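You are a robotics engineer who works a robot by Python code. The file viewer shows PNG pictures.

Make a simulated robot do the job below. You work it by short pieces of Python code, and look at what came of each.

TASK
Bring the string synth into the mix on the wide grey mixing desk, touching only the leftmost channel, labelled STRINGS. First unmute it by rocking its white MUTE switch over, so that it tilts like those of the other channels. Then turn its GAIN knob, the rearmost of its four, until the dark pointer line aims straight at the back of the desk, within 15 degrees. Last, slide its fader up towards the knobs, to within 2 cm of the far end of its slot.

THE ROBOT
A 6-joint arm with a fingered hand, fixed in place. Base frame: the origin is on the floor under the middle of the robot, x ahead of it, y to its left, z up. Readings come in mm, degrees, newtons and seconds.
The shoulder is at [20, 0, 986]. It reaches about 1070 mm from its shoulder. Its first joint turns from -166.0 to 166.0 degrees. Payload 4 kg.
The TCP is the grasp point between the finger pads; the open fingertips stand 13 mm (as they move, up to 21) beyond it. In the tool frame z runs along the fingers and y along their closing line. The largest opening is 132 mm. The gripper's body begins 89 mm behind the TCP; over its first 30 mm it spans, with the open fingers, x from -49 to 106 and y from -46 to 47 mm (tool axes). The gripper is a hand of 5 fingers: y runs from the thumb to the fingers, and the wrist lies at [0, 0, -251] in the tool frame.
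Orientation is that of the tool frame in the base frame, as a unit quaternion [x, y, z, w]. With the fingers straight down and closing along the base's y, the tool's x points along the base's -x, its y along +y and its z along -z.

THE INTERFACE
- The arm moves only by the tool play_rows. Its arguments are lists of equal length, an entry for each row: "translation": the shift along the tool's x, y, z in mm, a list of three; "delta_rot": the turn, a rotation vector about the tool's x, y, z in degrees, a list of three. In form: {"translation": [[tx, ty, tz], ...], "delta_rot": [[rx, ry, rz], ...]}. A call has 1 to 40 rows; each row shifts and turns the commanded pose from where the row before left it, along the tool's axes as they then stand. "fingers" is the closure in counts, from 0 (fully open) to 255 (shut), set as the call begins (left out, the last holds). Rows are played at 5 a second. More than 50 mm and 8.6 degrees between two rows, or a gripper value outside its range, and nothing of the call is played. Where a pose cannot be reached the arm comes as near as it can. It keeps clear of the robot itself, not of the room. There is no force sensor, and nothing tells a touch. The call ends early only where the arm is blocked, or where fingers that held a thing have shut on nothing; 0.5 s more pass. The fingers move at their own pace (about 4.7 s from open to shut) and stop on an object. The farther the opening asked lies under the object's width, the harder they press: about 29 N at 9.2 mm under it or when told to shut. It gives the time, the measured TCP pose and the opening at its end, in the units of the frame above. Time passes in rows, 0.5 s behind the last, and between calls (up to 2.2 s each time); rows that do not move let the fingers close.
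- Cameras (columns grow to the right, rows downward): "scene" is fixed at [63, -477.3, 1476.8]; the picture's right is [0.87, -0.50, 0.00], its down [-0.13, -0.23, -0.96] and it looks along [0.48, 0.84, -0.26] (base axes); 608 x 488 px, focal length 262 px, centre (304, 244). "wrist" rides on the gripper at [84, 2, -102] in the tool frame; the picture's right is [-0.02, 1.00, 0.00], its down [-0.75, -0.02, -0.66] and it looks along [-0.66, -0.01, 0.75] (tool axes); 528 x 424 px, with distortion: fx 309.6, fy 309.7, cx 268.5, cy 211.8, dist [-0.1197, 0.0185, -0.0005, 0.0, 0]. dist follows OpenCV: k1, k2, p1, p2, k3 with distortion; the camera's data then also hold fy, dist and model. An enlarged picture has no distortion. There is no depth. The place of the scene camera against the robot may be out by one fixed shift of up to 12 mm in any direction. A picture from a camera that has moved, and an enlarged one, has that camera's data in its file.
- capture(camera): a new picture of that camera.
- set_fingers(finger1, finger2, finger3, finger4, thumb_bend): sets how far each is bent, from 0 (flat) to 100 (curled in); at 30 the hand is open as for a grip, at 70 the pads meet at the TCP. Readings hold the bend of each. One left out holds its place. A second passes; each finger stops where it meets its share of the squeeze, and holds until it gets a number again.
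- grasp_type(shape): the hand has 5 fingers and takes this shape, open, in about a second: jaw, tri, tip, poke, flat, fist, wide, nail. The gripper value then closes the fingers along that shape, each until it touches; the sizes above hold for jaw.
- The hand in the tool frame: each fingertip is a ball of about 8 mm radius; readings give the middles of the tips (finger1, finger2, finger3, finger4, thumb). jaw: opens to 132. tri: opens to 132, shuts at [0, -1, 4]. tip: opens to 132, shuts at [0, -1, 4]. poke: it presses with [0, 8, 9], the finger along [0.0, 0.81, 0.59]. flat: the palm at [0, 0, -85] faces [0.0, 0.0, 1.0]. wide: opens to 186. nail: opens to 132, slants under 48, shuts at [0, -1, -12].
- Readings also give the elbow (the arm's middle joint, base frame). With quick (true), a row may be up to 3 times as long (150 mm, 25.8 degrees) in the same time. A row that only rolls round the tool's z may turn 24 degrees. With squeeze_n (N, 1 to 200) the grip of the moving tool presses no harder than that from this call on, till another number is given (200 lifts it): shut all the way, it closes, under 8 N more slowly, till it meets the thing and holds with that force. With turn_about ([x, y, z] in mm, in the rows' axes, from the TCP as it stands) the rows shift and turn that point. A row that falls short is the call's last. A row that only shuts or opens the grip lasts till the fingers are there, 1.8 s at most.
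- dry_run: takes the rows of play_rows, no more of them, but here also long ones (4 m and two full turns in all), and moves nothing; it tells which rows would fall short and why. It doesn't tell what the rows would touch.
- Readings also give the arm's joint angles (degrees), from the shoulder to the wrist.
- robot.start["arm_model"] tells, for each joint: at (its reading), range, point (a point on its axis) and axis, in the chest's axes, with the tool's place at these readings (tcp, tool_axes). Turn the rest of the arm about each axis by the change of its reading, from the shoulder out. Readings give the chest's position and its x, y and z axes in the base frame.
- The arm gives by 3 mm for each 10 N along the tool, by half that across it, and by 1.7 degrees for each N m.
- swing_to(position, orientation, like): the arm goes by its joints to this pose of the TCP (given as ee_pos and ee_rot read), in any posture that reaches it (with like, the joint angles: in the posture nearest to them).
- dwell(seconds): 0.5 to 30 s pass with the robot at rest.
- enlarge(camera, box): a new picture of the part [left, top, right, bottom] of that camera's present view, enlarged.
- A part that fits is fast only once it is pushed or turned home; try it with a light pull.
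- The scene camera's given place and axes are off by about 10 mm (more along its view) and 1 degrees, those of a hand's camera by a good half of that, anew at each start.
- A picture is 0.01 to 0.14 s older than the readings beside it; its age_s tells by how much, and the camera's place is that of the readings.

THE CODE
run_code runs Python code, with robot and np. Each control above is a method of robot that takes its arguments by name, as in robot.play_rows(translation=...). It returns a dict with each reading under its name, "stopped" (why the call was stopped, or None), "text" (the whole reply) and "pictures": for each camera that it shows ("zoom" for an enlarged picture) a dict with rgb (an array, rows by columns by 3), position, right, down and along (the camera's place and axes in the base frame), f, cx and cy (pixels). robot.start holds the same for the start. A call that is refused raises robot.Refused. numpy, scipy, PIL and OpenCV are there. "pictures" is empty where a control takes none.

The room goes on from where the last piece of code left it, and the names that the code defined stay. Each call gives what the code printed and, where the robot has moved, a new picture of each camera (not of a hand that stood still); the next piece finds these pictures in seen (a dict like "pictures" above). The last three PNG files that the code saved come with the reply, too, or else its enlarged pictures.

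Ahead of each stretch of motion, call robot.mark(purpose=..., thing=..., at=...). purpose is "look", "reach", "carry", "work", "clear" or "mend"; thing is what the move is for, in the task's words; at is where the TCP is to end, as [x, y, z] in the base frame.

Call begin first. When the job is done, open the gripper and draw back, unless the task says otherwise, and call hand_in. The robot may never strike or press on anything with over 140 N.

Request:
begin()

```text
The code runs in /workdir/runs/start0.
time: 0.0
ee_pos: [292.9, 462.1, 1218.9]
ee_rot: [0.0, 1.0, -0.001, 0.0]
width: 132.0
shape: jaw
bend: [30.0, 30.0, 30.0, 30.0, 30.0]
fingertips: [[35.1, 73.9, 5.1], [11.7, 74.0, 5.1], [-12.3, 73.8, 4.8], [-34.1, 74.1, 5.0], [0.0, -75.7, 2.9]]
joint angles: [-59.4, 18.5, 0.0, 67.4, 0.1, 94.1, -30.6]
elbow: [111.5, 156.5, 1404.5]
chest position: [0.3, 0.7, 985.7]
chest axes: [[1.0, -0.0002, 0.0], [0.0002, 1.0, 0.0], [0.0, 0.0, 1.0]]
at 0 s; pictures: scene, wrist
```

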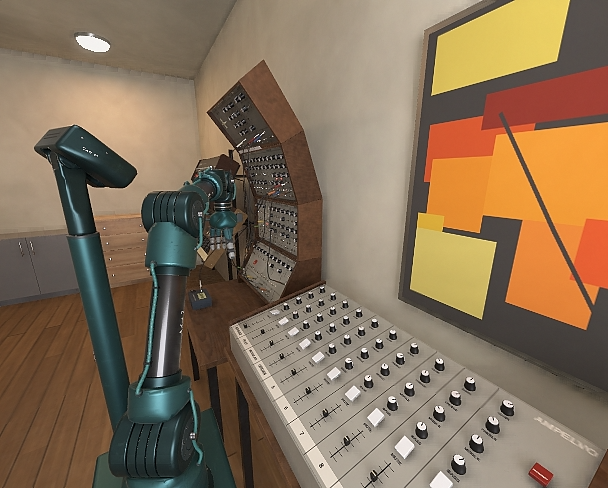

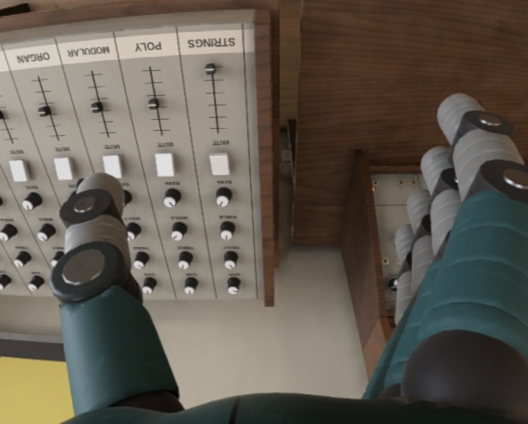

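```python
s=robot.start
for k,v in s.items():
    if k not in('pictures','text'): print(k,v)
for c,p in s['pictures'].items():
    print(c,{k:v for k,v in p.items() if k!='rgb'})
z1=robot.enlarge(camera='wrist',box=[130,10,290,170])
z2=robot.enlarge(camera='wrist',box=[130,140,290,310])
z3=robot.enlarge(camera='scene',box=[220,270,360,380])
print(z1['text'])
print({k:v for k,v in z1['pictures']['zoom'].items() if k!='rgb'}, z1['pictures']['zoom']['rgb'].shape)
```

```text
stopped None
time 0.0
ee_pos [292.9, 462.1, 1218.9]
ee_rot [0.0, 1.0, -0.001, 0.0]
width 132.0
shape jaw
bend [30.0, 30.0, 30.0, 30.0, 30.0]
fingertips [[35.1, 73.9, 5.1], [11.7, 74.0, 5.1], [-12.3, 73.8, 4.8], [-34.1, 74.1, 5.0], [0.0, -75.7, 2.9]]
joint angles [-59.4, 18.5, 0.0, 67.4, 0.1, 94.1, -30.6]
elbow [111.5, 156.5, 1404.5]
chest position [0.3, 0.7, 985.7]
chest axes [[1.0, -0.0002, 0.0], [0.0002, 1.0, 0.0], [0.0, 0.0, 1.0]]
arm_model {'at': [-59.44, 18.53, 0.0, 67.36, 0.07, 94.1, -30.62], 'range': [[-164.0, 164.0], [-84.0, 118.0], [0.0, 0.0], [2.0, 147.0], [-84.0, 84.0], [-115.0, 115.0], [-172.0, 172.0]], 'point': [[20.0, 0.0, -176.1], [20.0, 0.0, 0.0], [42.0, 37.3, 129.3], [112.9, 157.4, 418.3], [250.0, 389.6, 478.1], [292.8, 461.7, 484.2], [292.8, 461.7, 414.2]], 'axis': [[0.0, 0.0, -1.0], [-0.8611, 0.5085, 0.0], [0.0, 0.0, 0.0], [-0.8611, 0.5085, 0.0], [0.0365, 0.0617, -0.9974], [-0.8605, 0.5095, 0.0001], [0.0, 0.0002, -1.0]], 'slides': [False, False, False, False, False, False, False], 'tcp': [292.8, 461.8, 232.8], 'tool_axes': [[-1.0, 0.0002, 0.0], [0.0002, 1.0, 0.0002], [0.0, 0.0002, -1.0]]}
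scene {'position': array([  63. , -477.3, 1476.8]), 'right': array([ 0.8667, -0.4989,  0.    ]), 'down': array([-0.1312, -0.2279, -0.9648]), 'along': array([ 0.4813,  0.8361, -0.263 ]), 'f': 261.5, 'cx': 304.0, 'cy': 244.0, 'age_s': 0.042}
wrist {'position': array([ 208.4,  462.2, 1320.4]), 'right': array([2.070e-02, 9.998e-01, 1.000e-04]), 'down': array([ 0.7532, -0.0157,  0.6577]), 'along': array([ 0.6575, -0.0135, -0.7534]), 'f': 309.6, 'cx': 268.5, 'cy': 211.8, 'fy': 309.7, 'dist': array([-0.1197,  0.0185, -0.0005,  0.    ,  0.    ]), 'model': 'radial', 'age_s': 0.039}
2.41 times; it has an f, cx and cy of its own
{'position': array([ 208.4,  462.2, 1320.4]), 'right': array([2.070e-02, 9.998e-01, 1.000e-04]), 'down': array([ 0.7532, -0.0157,  0.6577]), 'along': array([ 0.6575, -0.0135, -0.7534]), 'f': 745.2, 'cx': 417.2, 'cy': 525.6, 'age_s': 0.039} (425, 528, 3)
at 0 s; pictures: 002_zoom.png, 003_zoom.png, 004_zoom.png
```

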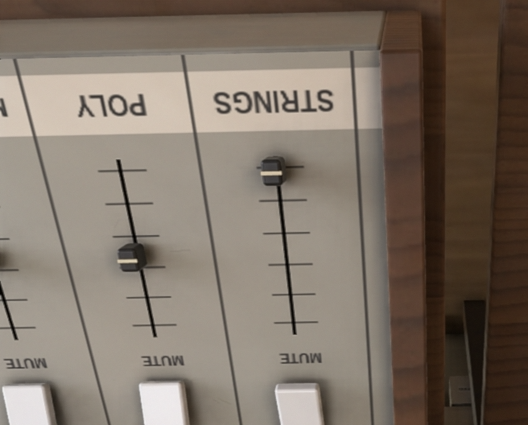

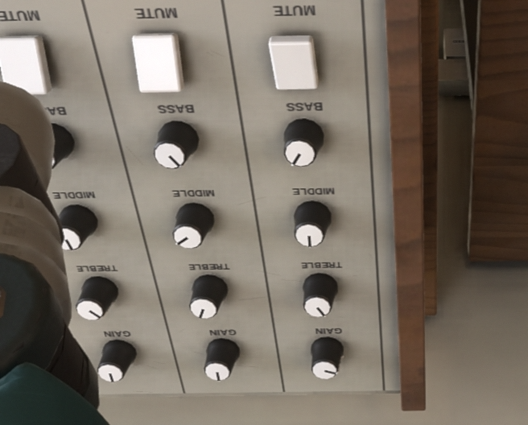

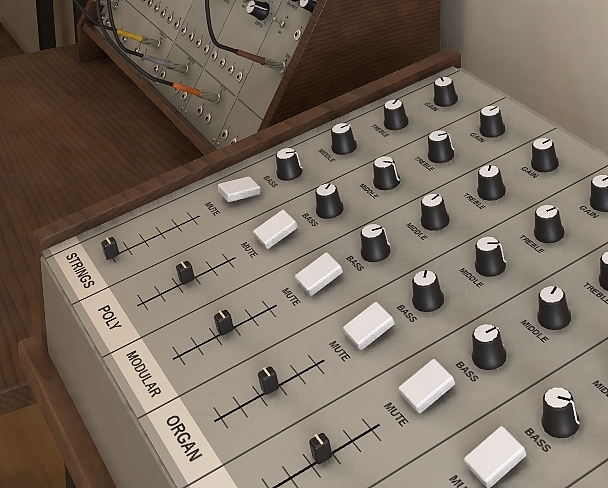

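```python
from PIL import Image
import cv2
Z={}
def zoom(name,cam,box,up=2):
    r=robot.enlarge(camera=cam,box=box); p=r['pictures']['zoom']; Z[name]=p
    im=Image.fromarray(p['rgb']); im=im.resize((im.width*up,im.height*up),Image.LANCZOS); im.save(name+'.png'); p['up']=up
    print(name,p['rgb'].shape,p['f'],p['cx'],p['cy'])
    return p
Z['z1']=z1['pictures']['zoom'];Z['z2']=z2['pictures']['zoom'];Z['z3']=z3['pictures']['zoom']
zoom('s1','scene',[225,295,305,359]);zoom('s2','scene',[275,275,355,339]);
```

```text
s1 (488, 608, 3) 1987.3 600.4 -386.8
s2 (488, 608, 3) 1987.3 220.4 -234.8
at 0 s; pictures: s1.png, s2.png
```

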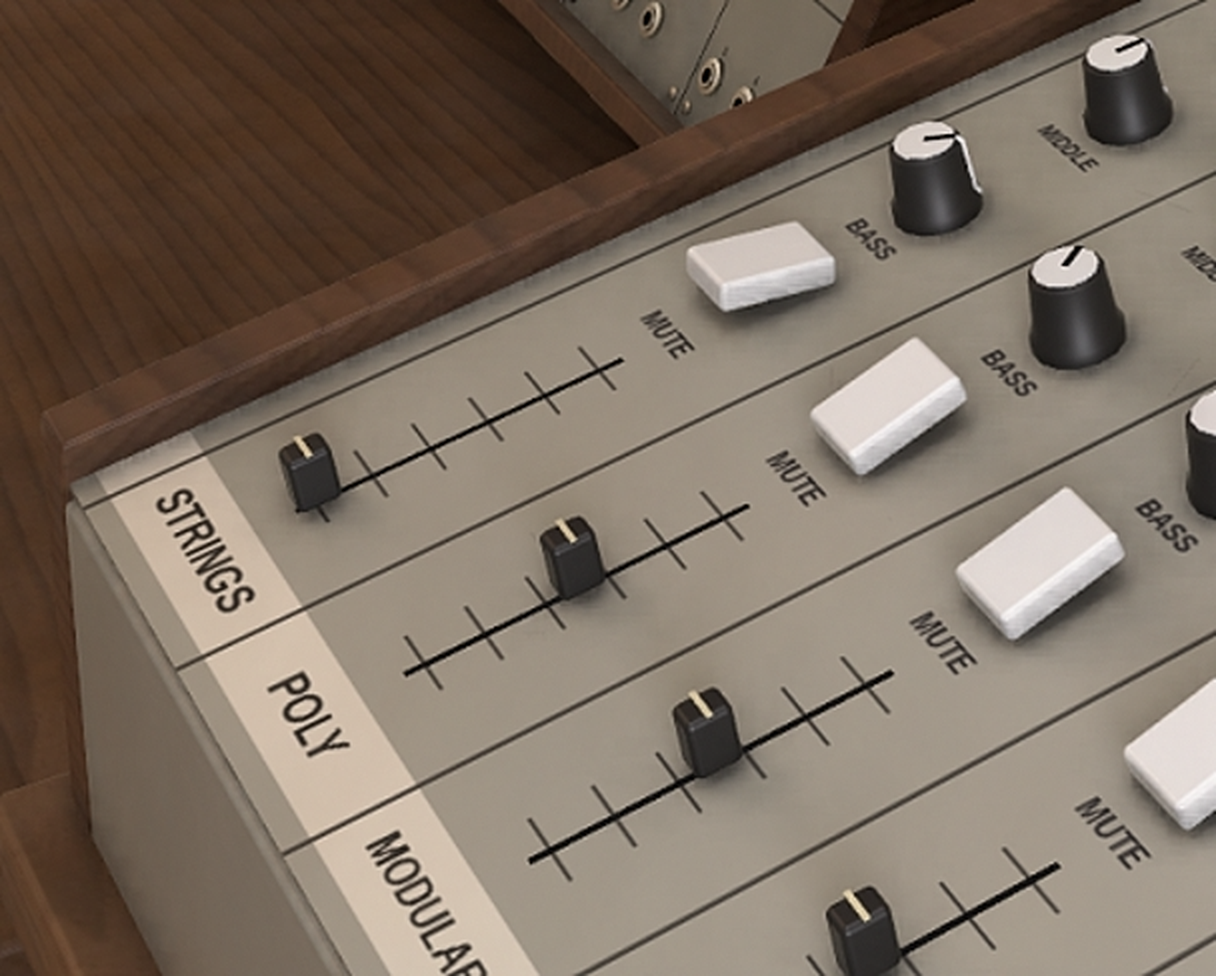

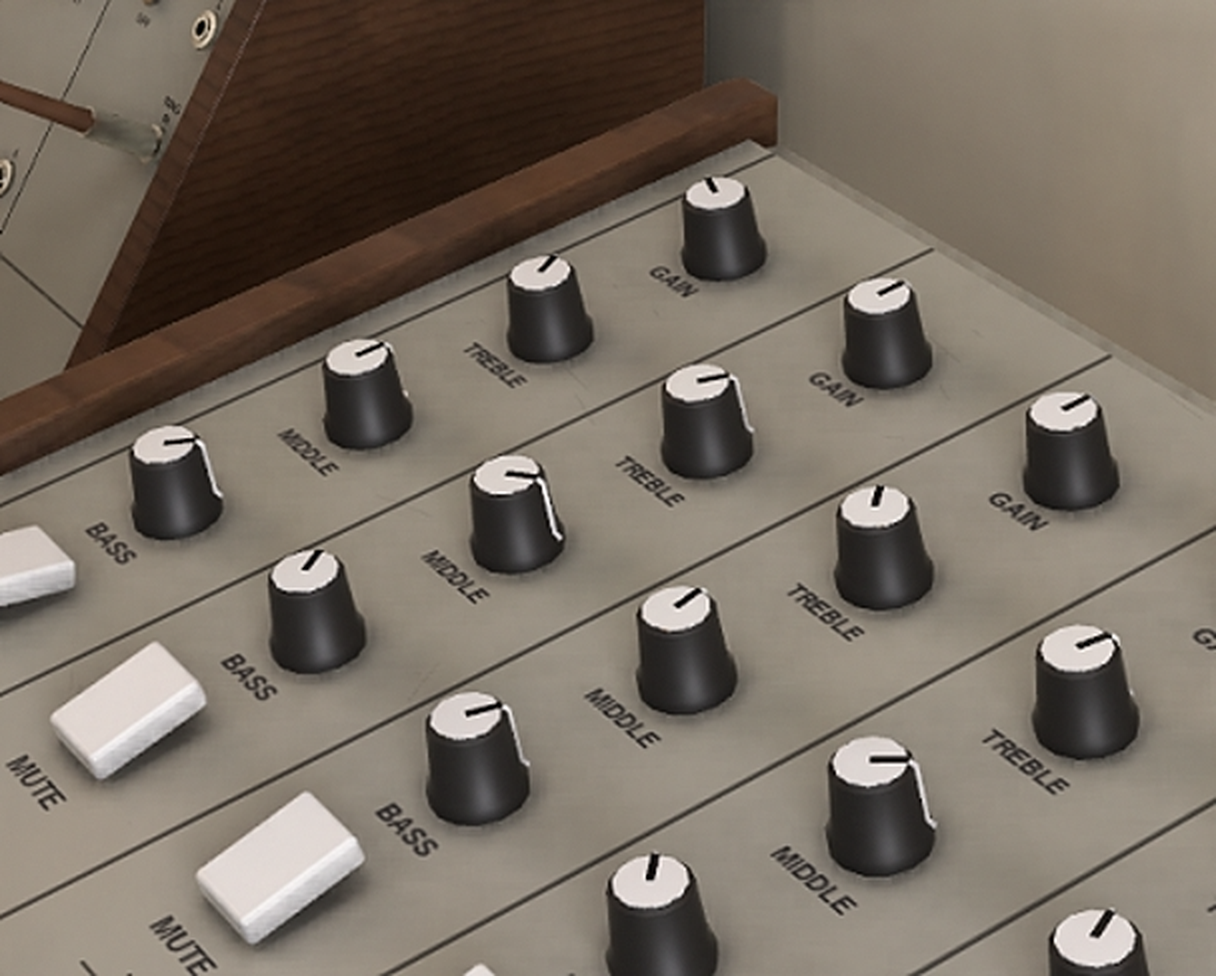

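```python
zoom('w1','wrist',[140,50,250,140]);zoom('w2','wrist',[150,135,250,215]);zoom('w3','wrist',[170,235,270,315]);
```

```text
w1 (425, 528, 3) 1332.2 596.2 735.9
w2 (425, 528, 3) 1586.4 622.7 405.6
w3 (425, 528, 3) 1589.3 519.6 -119.1
at 0 s; pictures: w1.png, w2.png, w3.png
```

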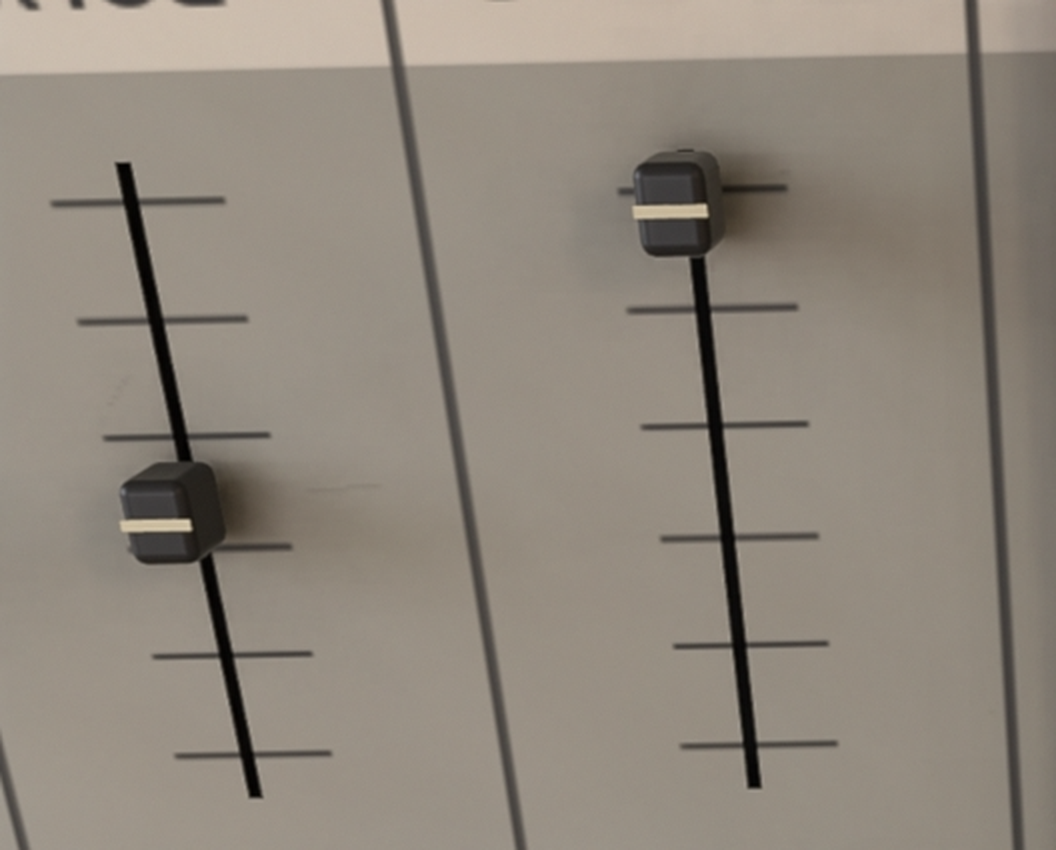

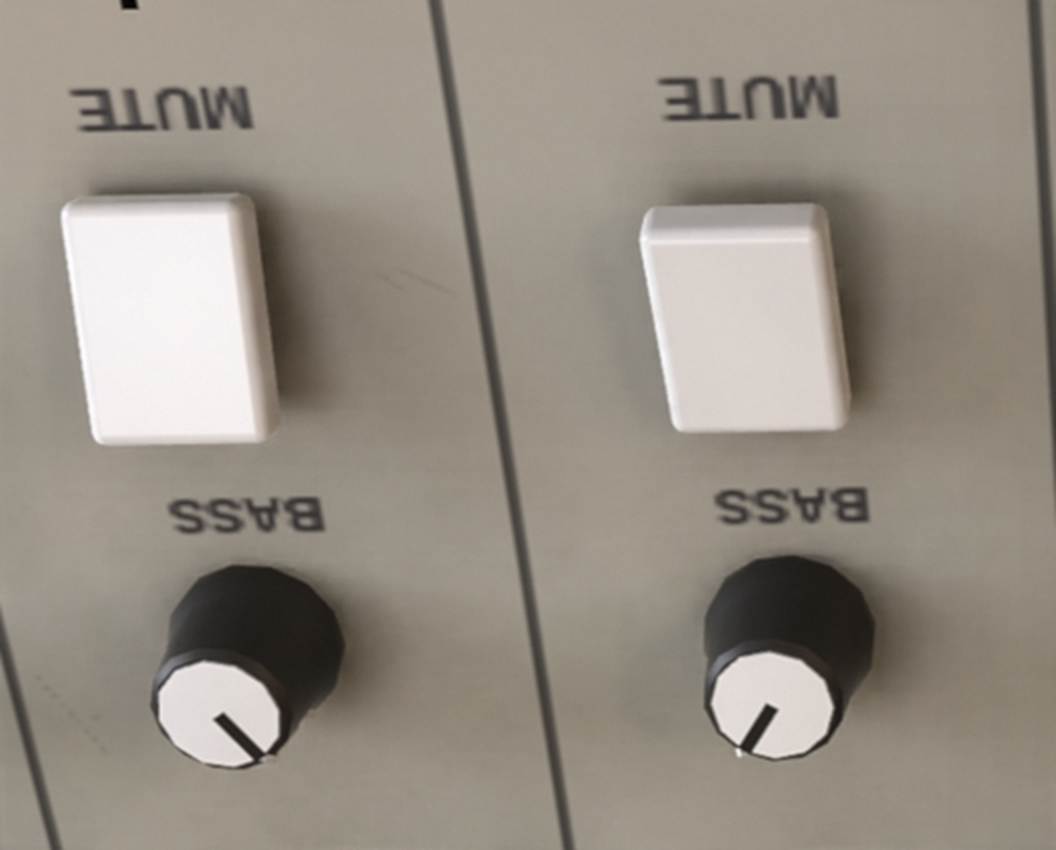

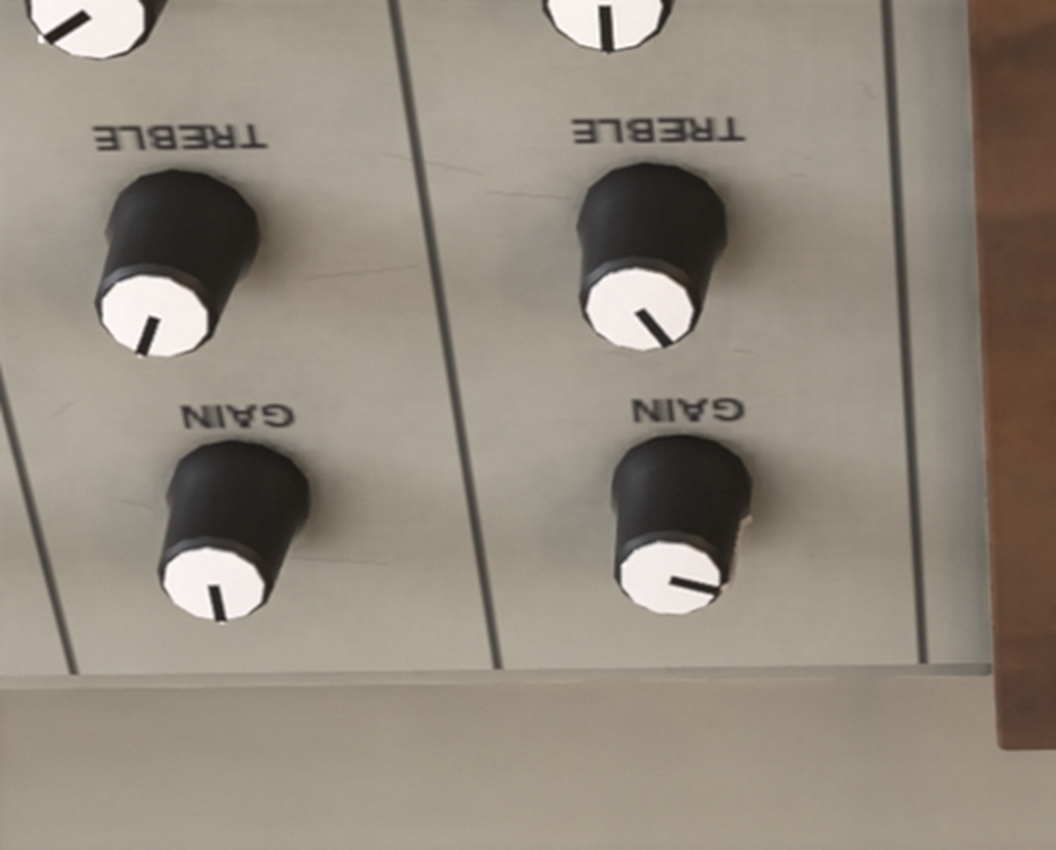

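```python
np.set_printoptions(precision=1,suppress=True,linewidth=150)
def ray(n,u,v):
    p=Z[n]; up=p.get('up',1); u=u/up; v=v/up
    d=p['along']+p['right']*(u-p['cx'])/p['f']+p['down']*(v-p['cy'])/p['f']
    return np.array(p['position'],float), d/np.linalg.norm(d)
def tri(*obs):
    A=np.zeros((3,3));b=np.zeros(3);R=[ray(*o) for o in obs]
    for o,d in R:
        M=np.eye(3)-np.outer(d,d);A+=M;b+=M@o
    x=np.linalg.solve(A,b)
    return x,[round(float(np.linalg.norm(np.cross(x-o,d))),1) for o,d in R]
def proj(n,X):
    p=Z[n]; d=np.array(X)-p['position']; z=d@p['along']
    return p.get('up',1)*np.array([p['cx']+p['f']*(d@p['right'])/z,p['cy']+p['f']*(d@p['down'])/z])
M={
'slot1far':[('s1',623,360),('w1',754,788)],
'slot2far':[('s1',748,507),('w1',255,797)],
'slot2near':[('s1',405,674),('w1',123,163)],
'fader1':[('s1',303,446),('w1',671,211)],
'fader2':[('s1',567,530),('w1',156,526)],
'bass1':[('s1',923,140),('w2',772,705)],
'bass2':[('s1',1064,266),('w2',219,714)],
'treb1':[('s2',540,273),('w3',640,309)],
'treb2':[('s2',697,383),('w3',155,316)],
'gain1':[('s2',715,193),('w3',670,578)],
'gain2':[('s2',877,296),('w3',214,584)],
'line0end':[('s2',775,155),('w3',923,663)],
'line1end':[('s2',932,250),('w3',498,668)],
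'line2end':[('s2',1111,356),('w3',73,674)],
'line0lab':[('s1',205,453),('w1',973,53)],
'line1lab':[('s1',300,609),('w1',399,66)],
}
for k,o in M.items(): print(k,*tri(*o))
```

```text
slot1far [396.3 389.  927.3] [7.6, 7.6]
slot2far [396.2 309.9 928.6] [7.0, 7.0]
slot2near [308.4 308.8 911.8] [5.8, 5.8]
fader1 [311.2 388.7 927.5] [6.6, 6.6]
fader2 [349.9 309.4 936.9] [6.5, 6.5]
bass1 [483.1 389.7 968.6] [8.3, 8.3]
bass2 [483.5 311.6 969.3] [7.6, 7.6]
treb1 [599.3 390.2 990.9] [8.1, 8.1]
treb2 [600.2 312.8 991. ] [7.5, 7.5]
gain1 [ 657.   390.3 1001.9] [7.8, 7.8]
gain2 [ 657.8  313.3 1001.9] [7.4, 7.4]
line0end [705.4 430.3 987.4] [7.8, 7.8]
line1end [706.1 353.  987.5] [7.3, 7.3]
line2end [707.3 275.2 987.7] [6.6, 6.6]
line0lab [297.3 430.2 906.6] [6.5, 6.5]
line1lab [296.8 349.9 908.7] [6.4, 6.4]
at 0 s; pictures: none, as the robot has not moved
```

```python
zoom('s3','scene',[175,195,275,275]);zoom('w4','wrist',[230,100,450,340]);zoom('s4','scene',[200,150,420,330]);
Z['w0']=robot.start['pictures']['wrist'];Z['s0']=robot.start['pictures']['scene']
```

```text
s3 (488, 608, 3) 1589.9 784.3 298.7
w4 (425, 528, 3) 514.5 135.5 197.0
s4 (488, 608, 3) 708.9 287.7 254.8
at 0 s; pictures: s3.png, w4.png, s4.png
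```

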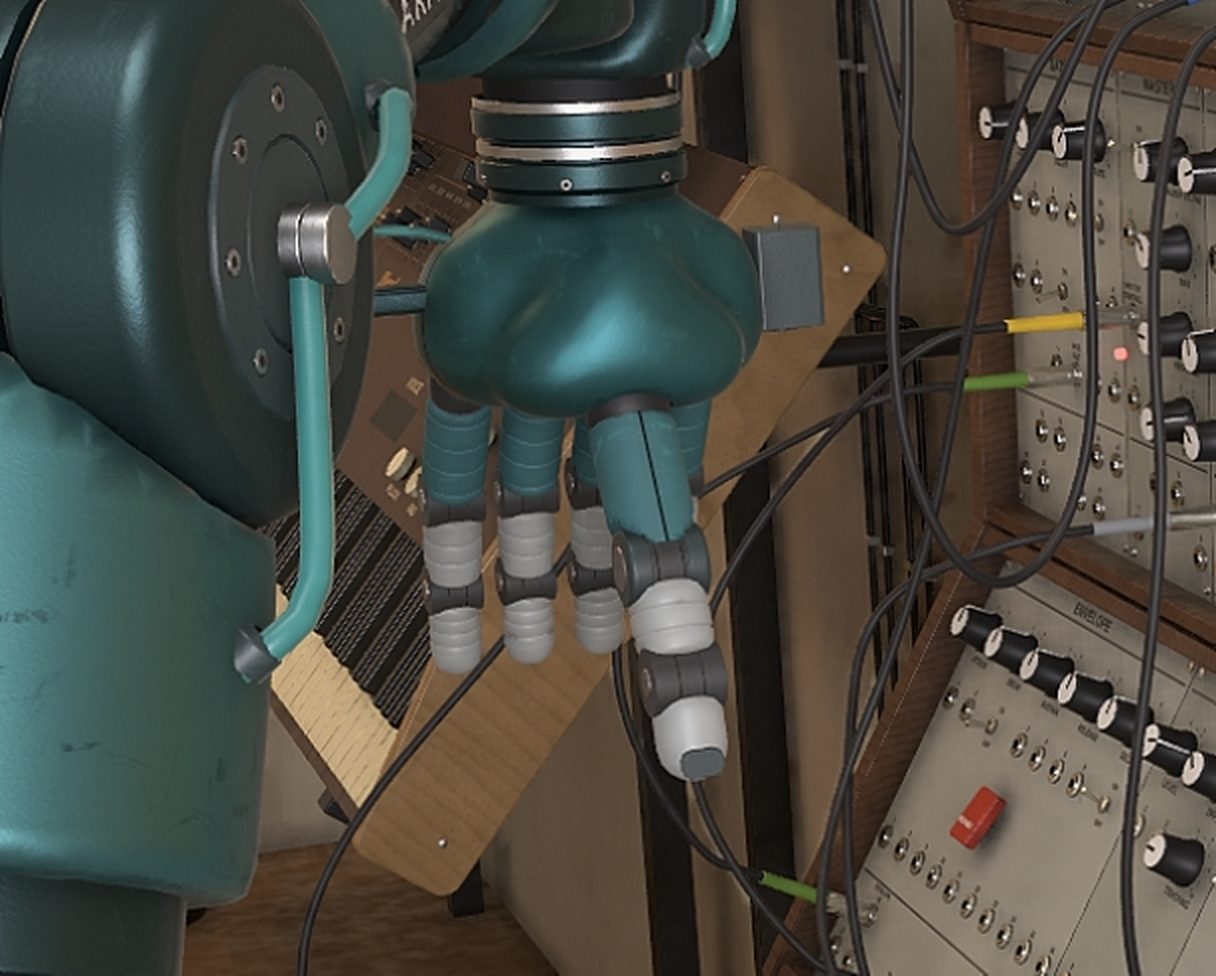

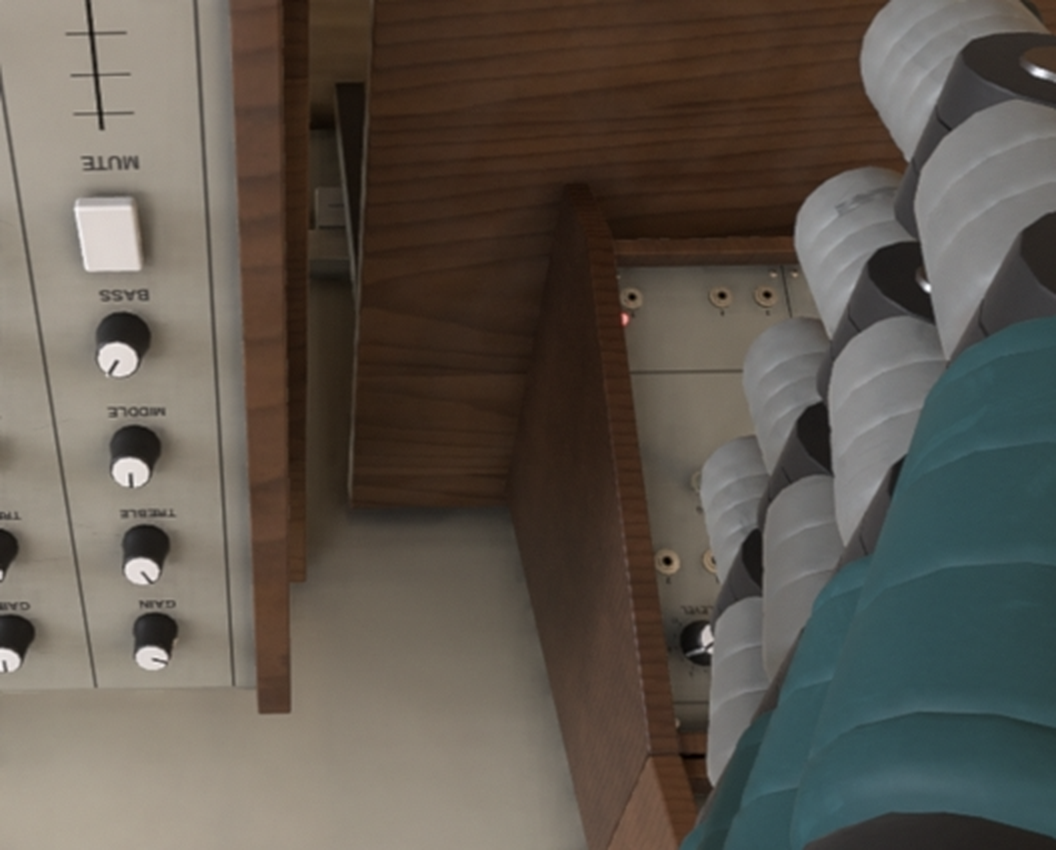

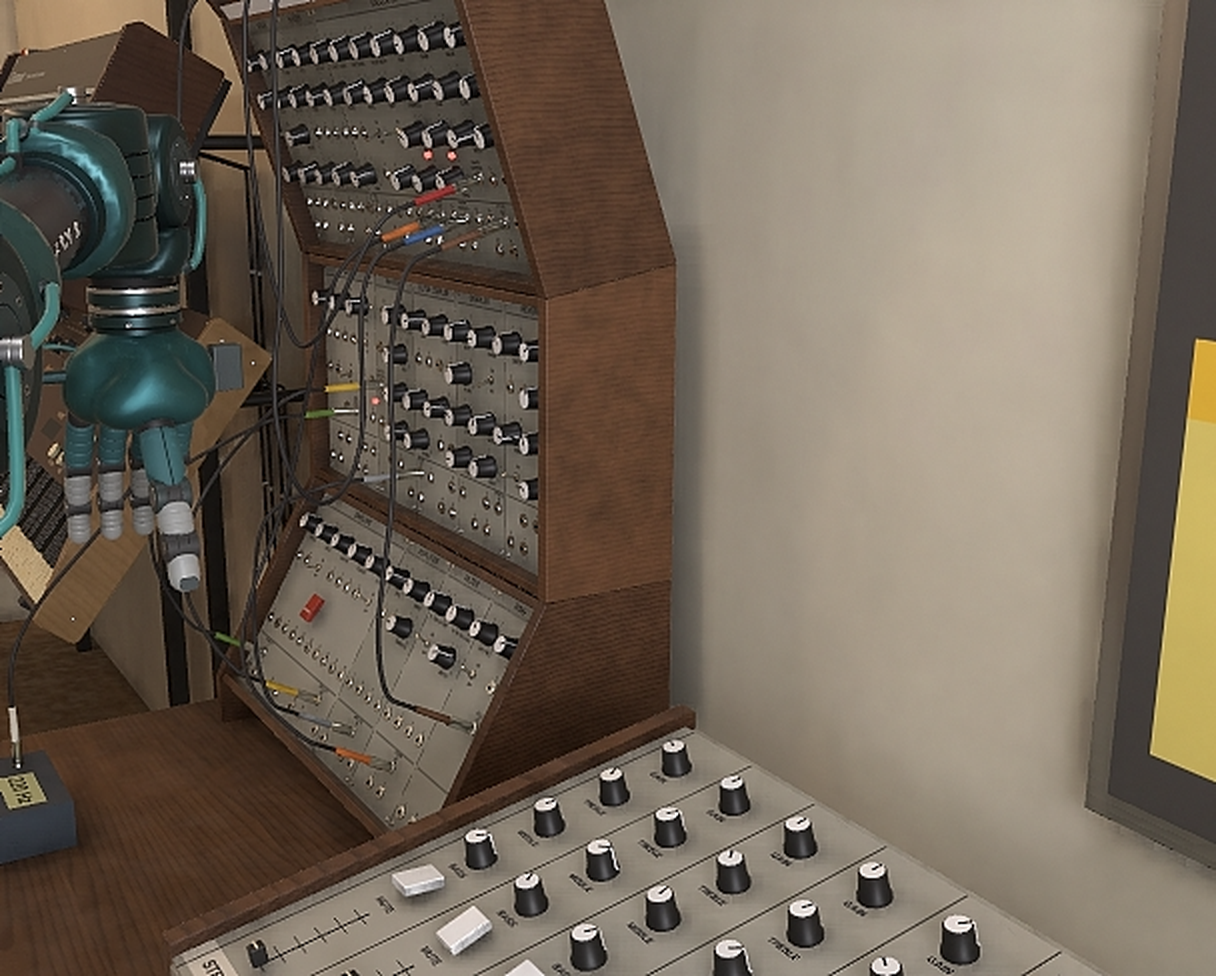

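```python
from scipy.spatial.transform import Rotation as Rot
print('cab corner',*tri(('s4',546,602),('w4',652,757)))
print('cheek',*tri(('s2',777,97),('w3',1000,748)))
def onplane(o_,n,p0):
    o,d=ray(*o_); t=((np.array(p0)-o)@n)/(d@n); return o+t*d
c,_=tri(('s4',546,602),('w4',652,757))
print('cab back',onplane(('s4',672,580),np.array([0,1,0]),c))
R0=Rot.from_quat(s['ee_rot']).as_matrix(); P0=np.array(s['ee_pos'])
for t in s['fingertips']:
    X=P0+R0@np.array(t); print(X,proj('s3',X),proj('w4',X))
zoom('w5','wrist',[30,150,170,290]);zoom('w6','wrist',[380,80,528,260]);
for t in s['fingertips']:
    X=P0+R0@np.array(t); print(proj('w5',X),proj('w6',X),8*2*Z['w6']['f']/((X-Z['w6']['position'])@Z['w6']['along']))
```

```text
cab corner [ 677.6  639.9 1047.3] [9.0, 9.0]
cheek [715.1 444.  999. ] [7.7, 7.7]
cab back [ 817.2  639.9 1037.6]
[ 257.8  536.  1213.7] [508.8 589.2] [958.7  79.9]
[ 281.2  536.1 1213.7] [583.5 579.7] [880.3 260.3]
[ 305.2  535.9 1214. ] [658.6 569.4] [816.1 406.6]
[ 327.   536.2 1213.8] [725.2 561.4] [770.8 511.9]
[ 292.9  386.4 1216.2] [751.4 683.7] [-292.9  365.6]
w5 (425, 528, 3) 864.3 766.0 186.7
w6 (425, 528, 3) 654.5 -147.5 312.4
[2687.2 -154.2] [579.8 225.2] 93.57676267344682
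[2555.5  148.9] [480.1 454.8] 82.26726760555204
[2447.7  394.5] [398.4 640.8] 73.30828321088825
[2371.6  571.4] [340.8 774.8] 66.56099315131557
[584.7 325.7] [-1012.4   588.7] 77.49974959019136
at 0 s; pictures: w5.png, w6.png
```

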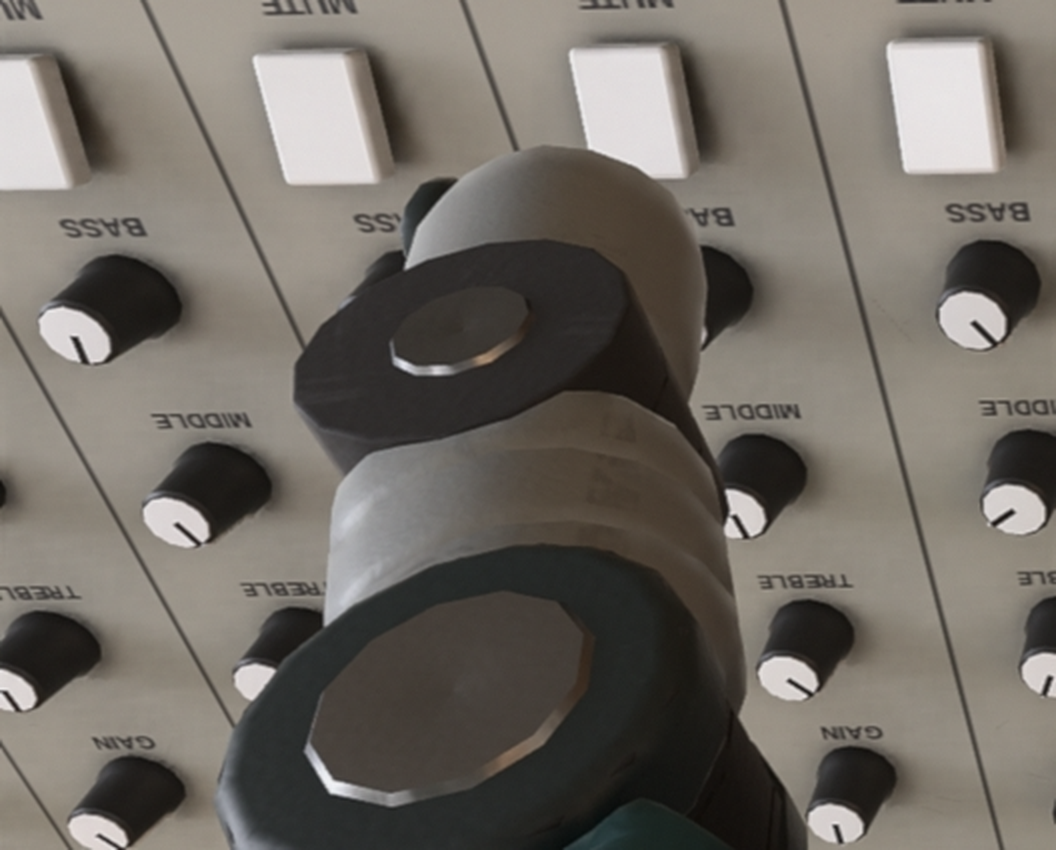

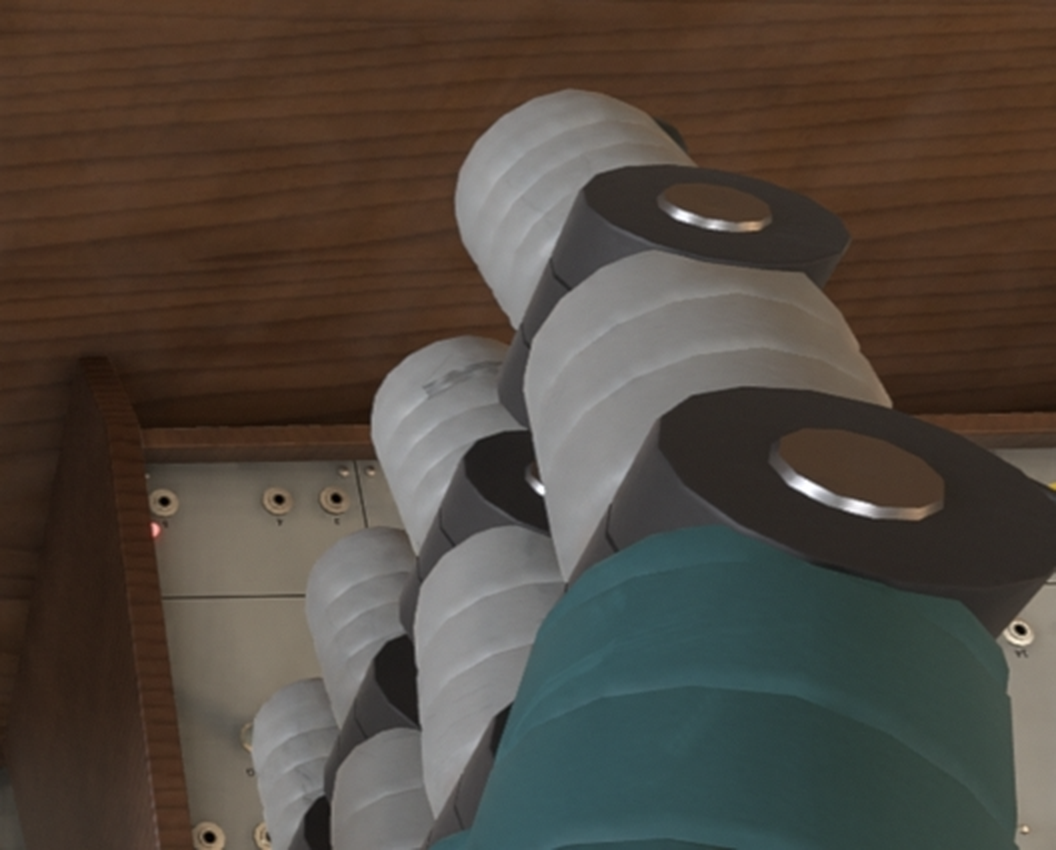

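```python
from scipy.optimize import least_squares
POSE={}
for n in Z:
    if n[0]=='w' or n in('z1','z2'): POSE[n]=(P0,R0)
CAL=np.zeros(12)
def cam(n,cal=None):
    cal=CAL if cal is None else cal
    p=Z[n]; C=np.stack([p['right'],p['down'],p['along']],1); o=np.array(p['position'],float)
    if n in POSE:
        Rt=POSE[n][1]; return o+Rt@cal[6:9], Rot.from_rotvec(Rt@np.radians(cal[9:12])).as_matrix()@C
    return o+cal[0:3], Rot.from_rotvec(np.radians(cal[3:6])).as_matrix()@C
def proj(n,X,cal=None):
    p=Z[n];o,C=cam(n,cal); d=(np.array(X)-o)@C
    return p.get('up',1)*np.stack([p['cx']+p['f']*d[...,0]/d[...,2],p['cy']+p['f']*d[...,1]/d[...,2]],-1)
def ray(n,u,v):
    p=Z[n]; up=p.get('up',1);o,C=cam(n)
    d=C@np.array([(u/up-p['cx'])/p['f'],(v/up-p['cy'])/p['f'],1]); return o,d/np.linalg.norm(d)
FT=[P0+R0@np.array(t) for t in s['fingertips']]
KN=[('s3',456,649,FT[0],4),('s3',529,639,FT[1],4),('s3',600,630,FT[2],4),('s3',694,750,FT[4],5),
    ('w6',575,205,FT[0],15),('w6',468,432,FT[1],15),('w6',387,610,FT[2],15),('w6',322,752,FT[3],15),('w5',555,290,FT[4],20)]
def BA(extra=None):
    global CAL,PT
    keys=list(M); x0=np.concatenate([CAL]+[tri(*M[k])[0] for k in keys])
    def res(x):
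        cal=x[:12]; X=dict(zip(keys,x[12:].reshape(-1,3)))
        r=[cal[0:3]/12,cal[3:6]/0.8,cal[6:9]/4,cal[9:12]/0.5]
        for k in keys:
            for n,u,v in M[k]: r.append((proj(n,X[k],cal)-[u,v])/2.0)
        for n,u,v,Xk,sg in KN: r.append((proj(n,Xk,cal)-[u,v])/sg)
        if extra: r.append(extra(X))
        return np.concatenate(r)
    o=least_squares(res,x0); CAL=o.x[:12]; PT=dict(zip(keys,o.x[12:].reshape(-1,3)))
    sd=np.sqrt(np.diag(np.linalg.inv(o.jac.T@o.jac)))
    print('cost',o.cost,'n',len(o.fun)-len(x0),'cal',np.round(CAL,2).tolist(),'sd',np.round(sd[:12],2).tolist())
    for k,e in zip(keys,sd[12:].reshape(-1,3)): print(k,PT[k],e,tri(*M[k])[1])
def extra(X):
    return np.array([(X[a][2]-X[b][2])/0.4 for a,b in[('slot1far','slot2far'),('bass1','bass2'),('gain1','gain2'),('line0end','line2end'),('line0lab','line1lab')]]+
      [(np.linalg.norm(X['line0lab']-X['line1lab'])-np.linalg.norm(X['line0end']-X['line1end']))/0.3])
BA(extra)
```

```text
cost 6.6530720890249935 n 40 cal [3.94, -10.26, 13.21, 0.45, 0.22, -0.74, -2.49, 1.17, 0.09, -0.1, -0.43, -0.23] sd [5.78, 8.13, 4.74, 0.22, 0.4, 0.31, 1.03, 1.27, 1.14, 0.28, 0.39, 0.32]
slot1far [407.5 391.8 934.7] [2.4 1.8 2.9] [0.1, 0.1]
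slot2far [407.6 312.9 934.7] [2.5 2.1 2.9] [0.0, 0.0]
slot2near [318.6 312.8 919.9] [2.4 2.  2.9] [0.1, 0.1]
fader1 [321.1 391.8 937.5] [2.1 1.6 2.7] [0.1, 0.1]
fader2 [360.4 312.9 944.1] [2.3 2.  2.7] [0.2, 0.2]
bass1 [496.8 392.2 973.6] [2.7 1.9 2.9] [0.0, 0.0]
bass2 [497.  313.5 973.6] [2.8 2.3 2.9] [0.1, 0.1]
treb1 [617.5 392.6 993.7] [3.5 2.4 3.4] [0.0, 0.0]
treb2 [617.8 313.8 993.7] [3.5 2.7 3.4] [0.0, 0.0]
gain1 [ 677.6  392.7 1004. ] [4.  2.7 3.6] [0.0, 0.0]
gain2 [ 677.7  314.  1004. ] [4.  2.9 3.6] [0.2, 0.2]
line0end [728.2 433.7 988.9] [4.5 2.9 4. ] [0.0, 0.0]
line1end [728.1 354.7 988.9] [4.5 3.  4. ] [0.1, 0.1]
line2end [728.5 275.2 989. ] [4.5 3.3 4. ] [0.0, 0.0]
line0lab [307.1 432.5 918.1] [2.2 1.5 2.9] [0.2, 0.2]
line1lab [307.1 353.6 918.1] [2.3 1.8 2.9] [0.4, 0.4]
at 0 s; pictures: none, as the robot has not moved
```

```python
for k,o in {'NL':[('s1',689,250),('w2',816,241)],'NR':[('s1',724,284),('w2',644,243)],'FR':[('s1',834,257),('w2',675,432)],'FL':[('s1',799,221),('w2',840,430)],
 'pNL':[('s1',810,411),('w2',238,203)],'pNR':[('s1',853,454),('w2',63,207)],'pFR':[('s1',961,379),('w2',95,444)],'pFL':[('s1',917,336),('w2',264,442)]}.items(): print(k,*tri(*o))
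robot.mark(purpose='reach',thing='MUTE switch of the STRINGS channel',at=[440,392,968])
r=robot.grasp_type(shape='poke'); print(r['text'])
last=r
def zoomw(name,box,up=2):
    p=zoom(name,'wrist',box,up); POSE[name]=(np.array(last['ee_pos']),Rot.from_quat(last['ee_rot']).as_matrix()); return p
zoom('s5','scene',[175,195,275,275]);
```

```text
NL [432.5 403.4 954.2] [0.4, 0.4]
NR [432.2 380.6 955.1] [0.0, 0.0]
FR [463.7 380.3 953.7] [0.1, 0.1]
FL [464.2 403.3 953.3] [0.2, 0.2]
pNL [430.3 325.2 947.2] [0.3, 0.3]
pNR [430.6 301.6 947.4] [0.5, 0.5]
pFR [460.8 301.2 959. ] [0.2, 0.2]
pFL [460.5 324.7 959.2] [0.1, 0.1]
time: 1.6
ee_pos: [292.8, 462.2, 1219.0]
ee_rot: [0.0, 1.0, -0.001, 0.0]
width: 0.0
shape: poke
bend: [81.0, 68.0, 68.0, 81.0, 96.0]
fingertips: [[34.5, 10.5, -31.2], [12.9, 22.2, -14.4], [-12.1, 21.7, -15.1], [-35.0, 10.1, -32.5], [0.4, 24.9, -14.8]]
joint angles: [-59.4, 18.5, 0.0, 67.3, 0.1, 94.1, -30.6]
elbow: [111.5, 156.5, 1404.5]
chest position: [0.3, 0.7, 985.7]
chest axes: [[1.0, 0.0, 0.0], [0.0, 1.0, 0.0], [0.0, 0.0, 1.0]]
s5 (488, 608, 3) 1589.9 784.3 298.7
at 2 s; pictures: scene, wrist, s5.png
```

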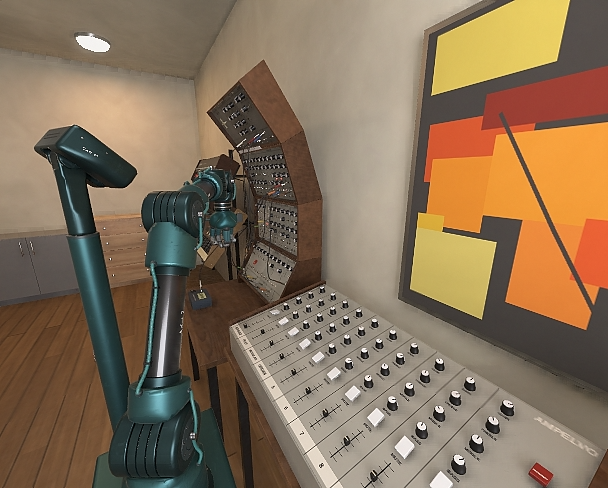

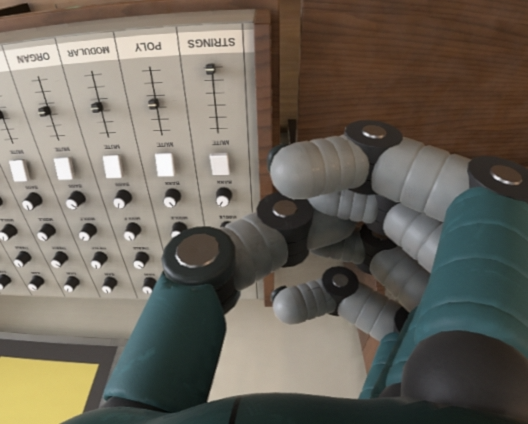

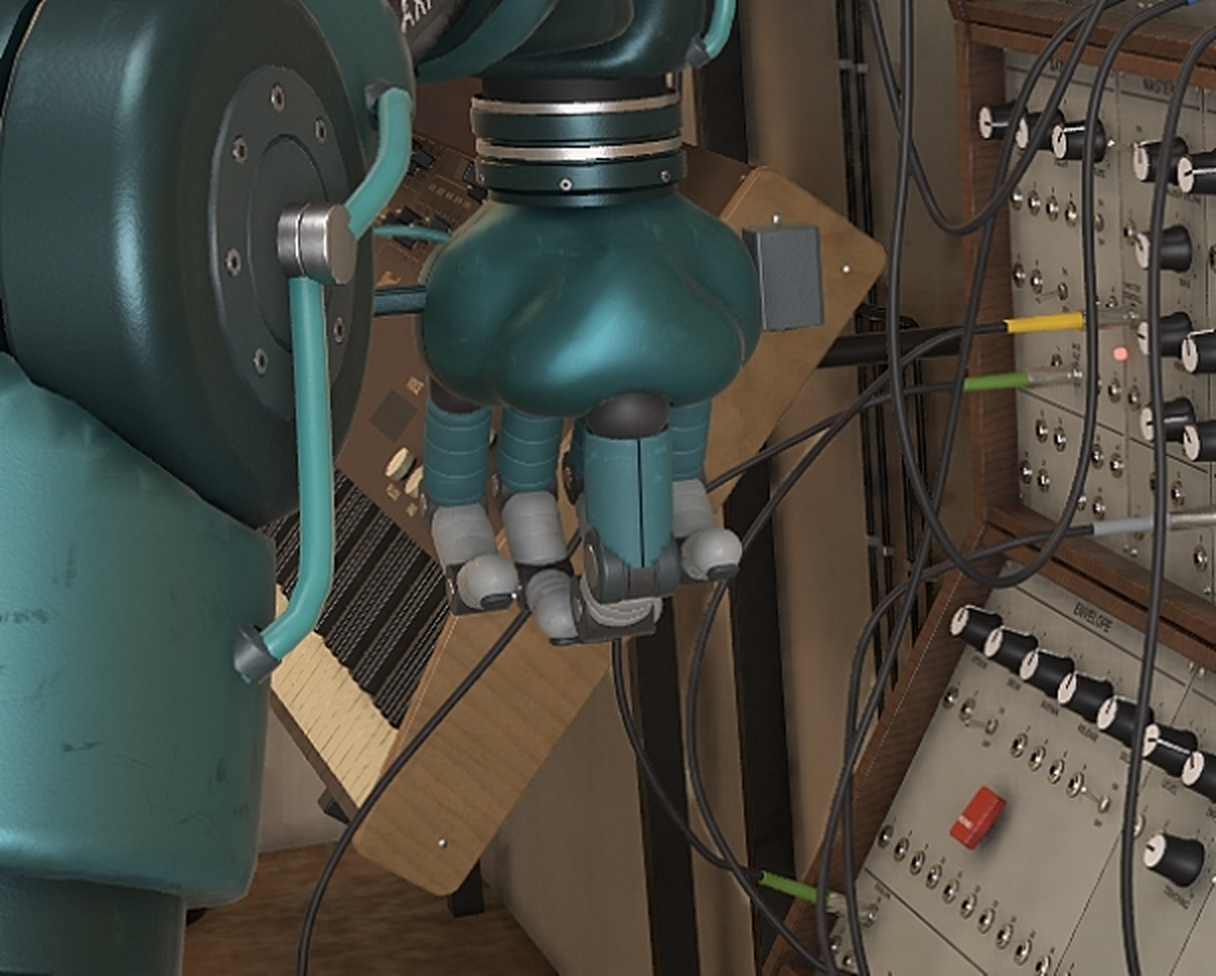

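```python
r=robot.capture(camera='wrist'); print(r['text']); print({k:v for k,v in r.items() if k not in('pictures','text')})
zoomw('w7',[160,100,460,340]);
```

```text
taken
{'stopped': None, 'taken': ''}
w7 (425, 528, 3) 511.9 186.9 197.0
at 2 s; pictures: w7.png
```

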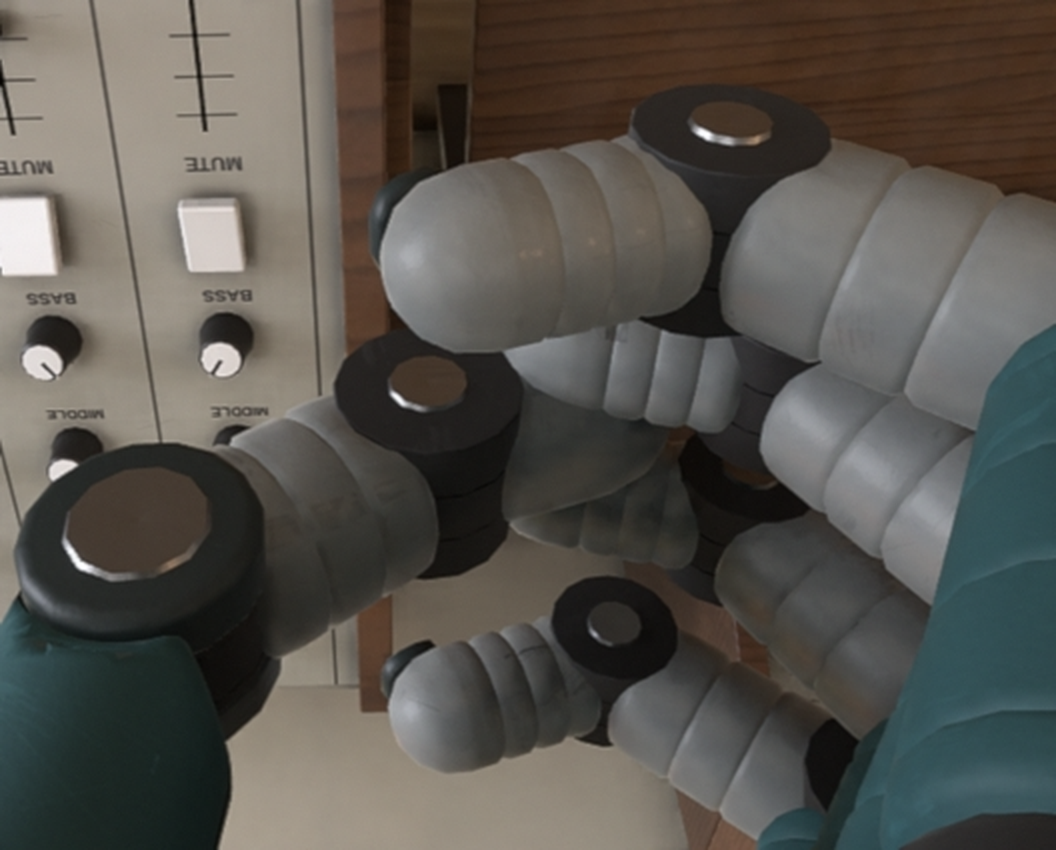

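```python
cmdP=np.array([292.8,462.0,1218.9]); cmdR=np.diag([-1.,1,-1])
def rows_for(poses):
    P,R=cmdP.copy(),cmdR.copy();T=[];D=[]
    for p,Rn in poses:
        T.append((R.T@(p-P)).tolist());D.append(np.degrees(Rot.from_matrix(R.T@Rn).as_rotvec()).tolist());P,R=p,Rn
    return T,D
def seg(P0_,R0_,P1,R1,n,ease=True):
    rv=Rot.from_matrix(R0_.T@R1).as_rotvec();out=[]
    for i in range(1,n+1):
        t=i/n; t=(1-np.cos(np.pi*t))/2 if ease else t
        out.append((P0_+(np.array(P1)-P0_)*t,R0_@Rot.from_rotvec(rv*t).as_matrix()))
    return out
def play(poses,**kw):
    global cmdP,cmdR,last
    T,D=rows_for(poses); r=robot.play_rows(translation=T,delta_rot=D,**kw)
    cmdP,cmdR=np.array(poses[-1][0]),poses[-1][1]; last=r
    print(r['text']); print('stopped',r['stopped'],'cmd',cmdP,'err',np.array(r['ee_pos'])-cmdP,'rot err',np.degrees(Rot.from_matrix(cmdR.T@Rot.from_quat(r['ee_rot']).as_matrix()).as_rotvec()))
    return r
def dry(poses):
    T,D=rows_for(poses); print(robot.dry_run(translation=T,delta_rot=D)['text'])
def frame(slope):
    global U,N,RP
    a=np.radians(slope);U=np.array([np.cos(a),0,np.sin(a)]);N=np.array([-np.sin(a),0,np.cos(a)]);RP=np.stack([-U,[0,1,0],-N],1)
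frame(9.6)
press=np.array([437.,392,954.5]); hov=press+N*(13+75)
ps=seg(cmdP,cmdR,hov,RP,12); dry(ps)
robot.mark(purpose='reach',thing='MUTE switch of the STRINGS channel',at=hov.tolist())
play(ps);
```

```text
would fall short: row 5, 6, 7, 8, 9, 10, 11 (row 5: joint 4 at its end (1 is at the shoulder); short by 20.0 mm and 1.0 degrees; another posture of the arm reaches the last pose)
fingertips at the last pose, as now bent (base frame): [[382.0, 402.0, 1067.0], [408.0, 414.0, 1054.0], [432.0, 414.0, 1058.0], [451.0, 402.0, 1078.0], [420.0, 417.0, 1056.0]]
time: 3.4
ee_pos: [332.2, 443.8, 1167.6]
ee_rot: [0.0, 1.0, 0.001, 0.022]
width: 0.0
shape: poke
bend: [81.0, 69.0, 69.0, 81.0, 100.0]
fingertips: [[35.1, 11.1, -33.5], [11.6, 22.1, -20.6], [-12.0, 22.2, -19.6], [-35.1, 10.0, -32.9], [0.1, 24.3, -21.5]]
joint angles: [-59.0, 18.3, 0.0, 75.8, 20.4, 84.2, -51.4]
elbow: [112.7, 156.5, 1405.5]
out of reach, approached as far as the arm can: row 5 (row 5: joint 4 at its end (1 is at the shoulder); short by 19.0 mm and 1.0 degrees)
joints allow a turn about the tool's z of: [130.0, -210.0]
chest position: [0.3, 0.7, 985.7]
chest axes: [[1.0, -0.0001, 0.0], [0.0001, 1.0, 0.0], [0.0, 0.0, 1.0]]
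stopped None cmd [ 422.3  392.  1041.3] err [-90.1  51.8 126.3] rot err [-0.1  7.1  0. ]
at 3 s; pictures: scene, wrist
```

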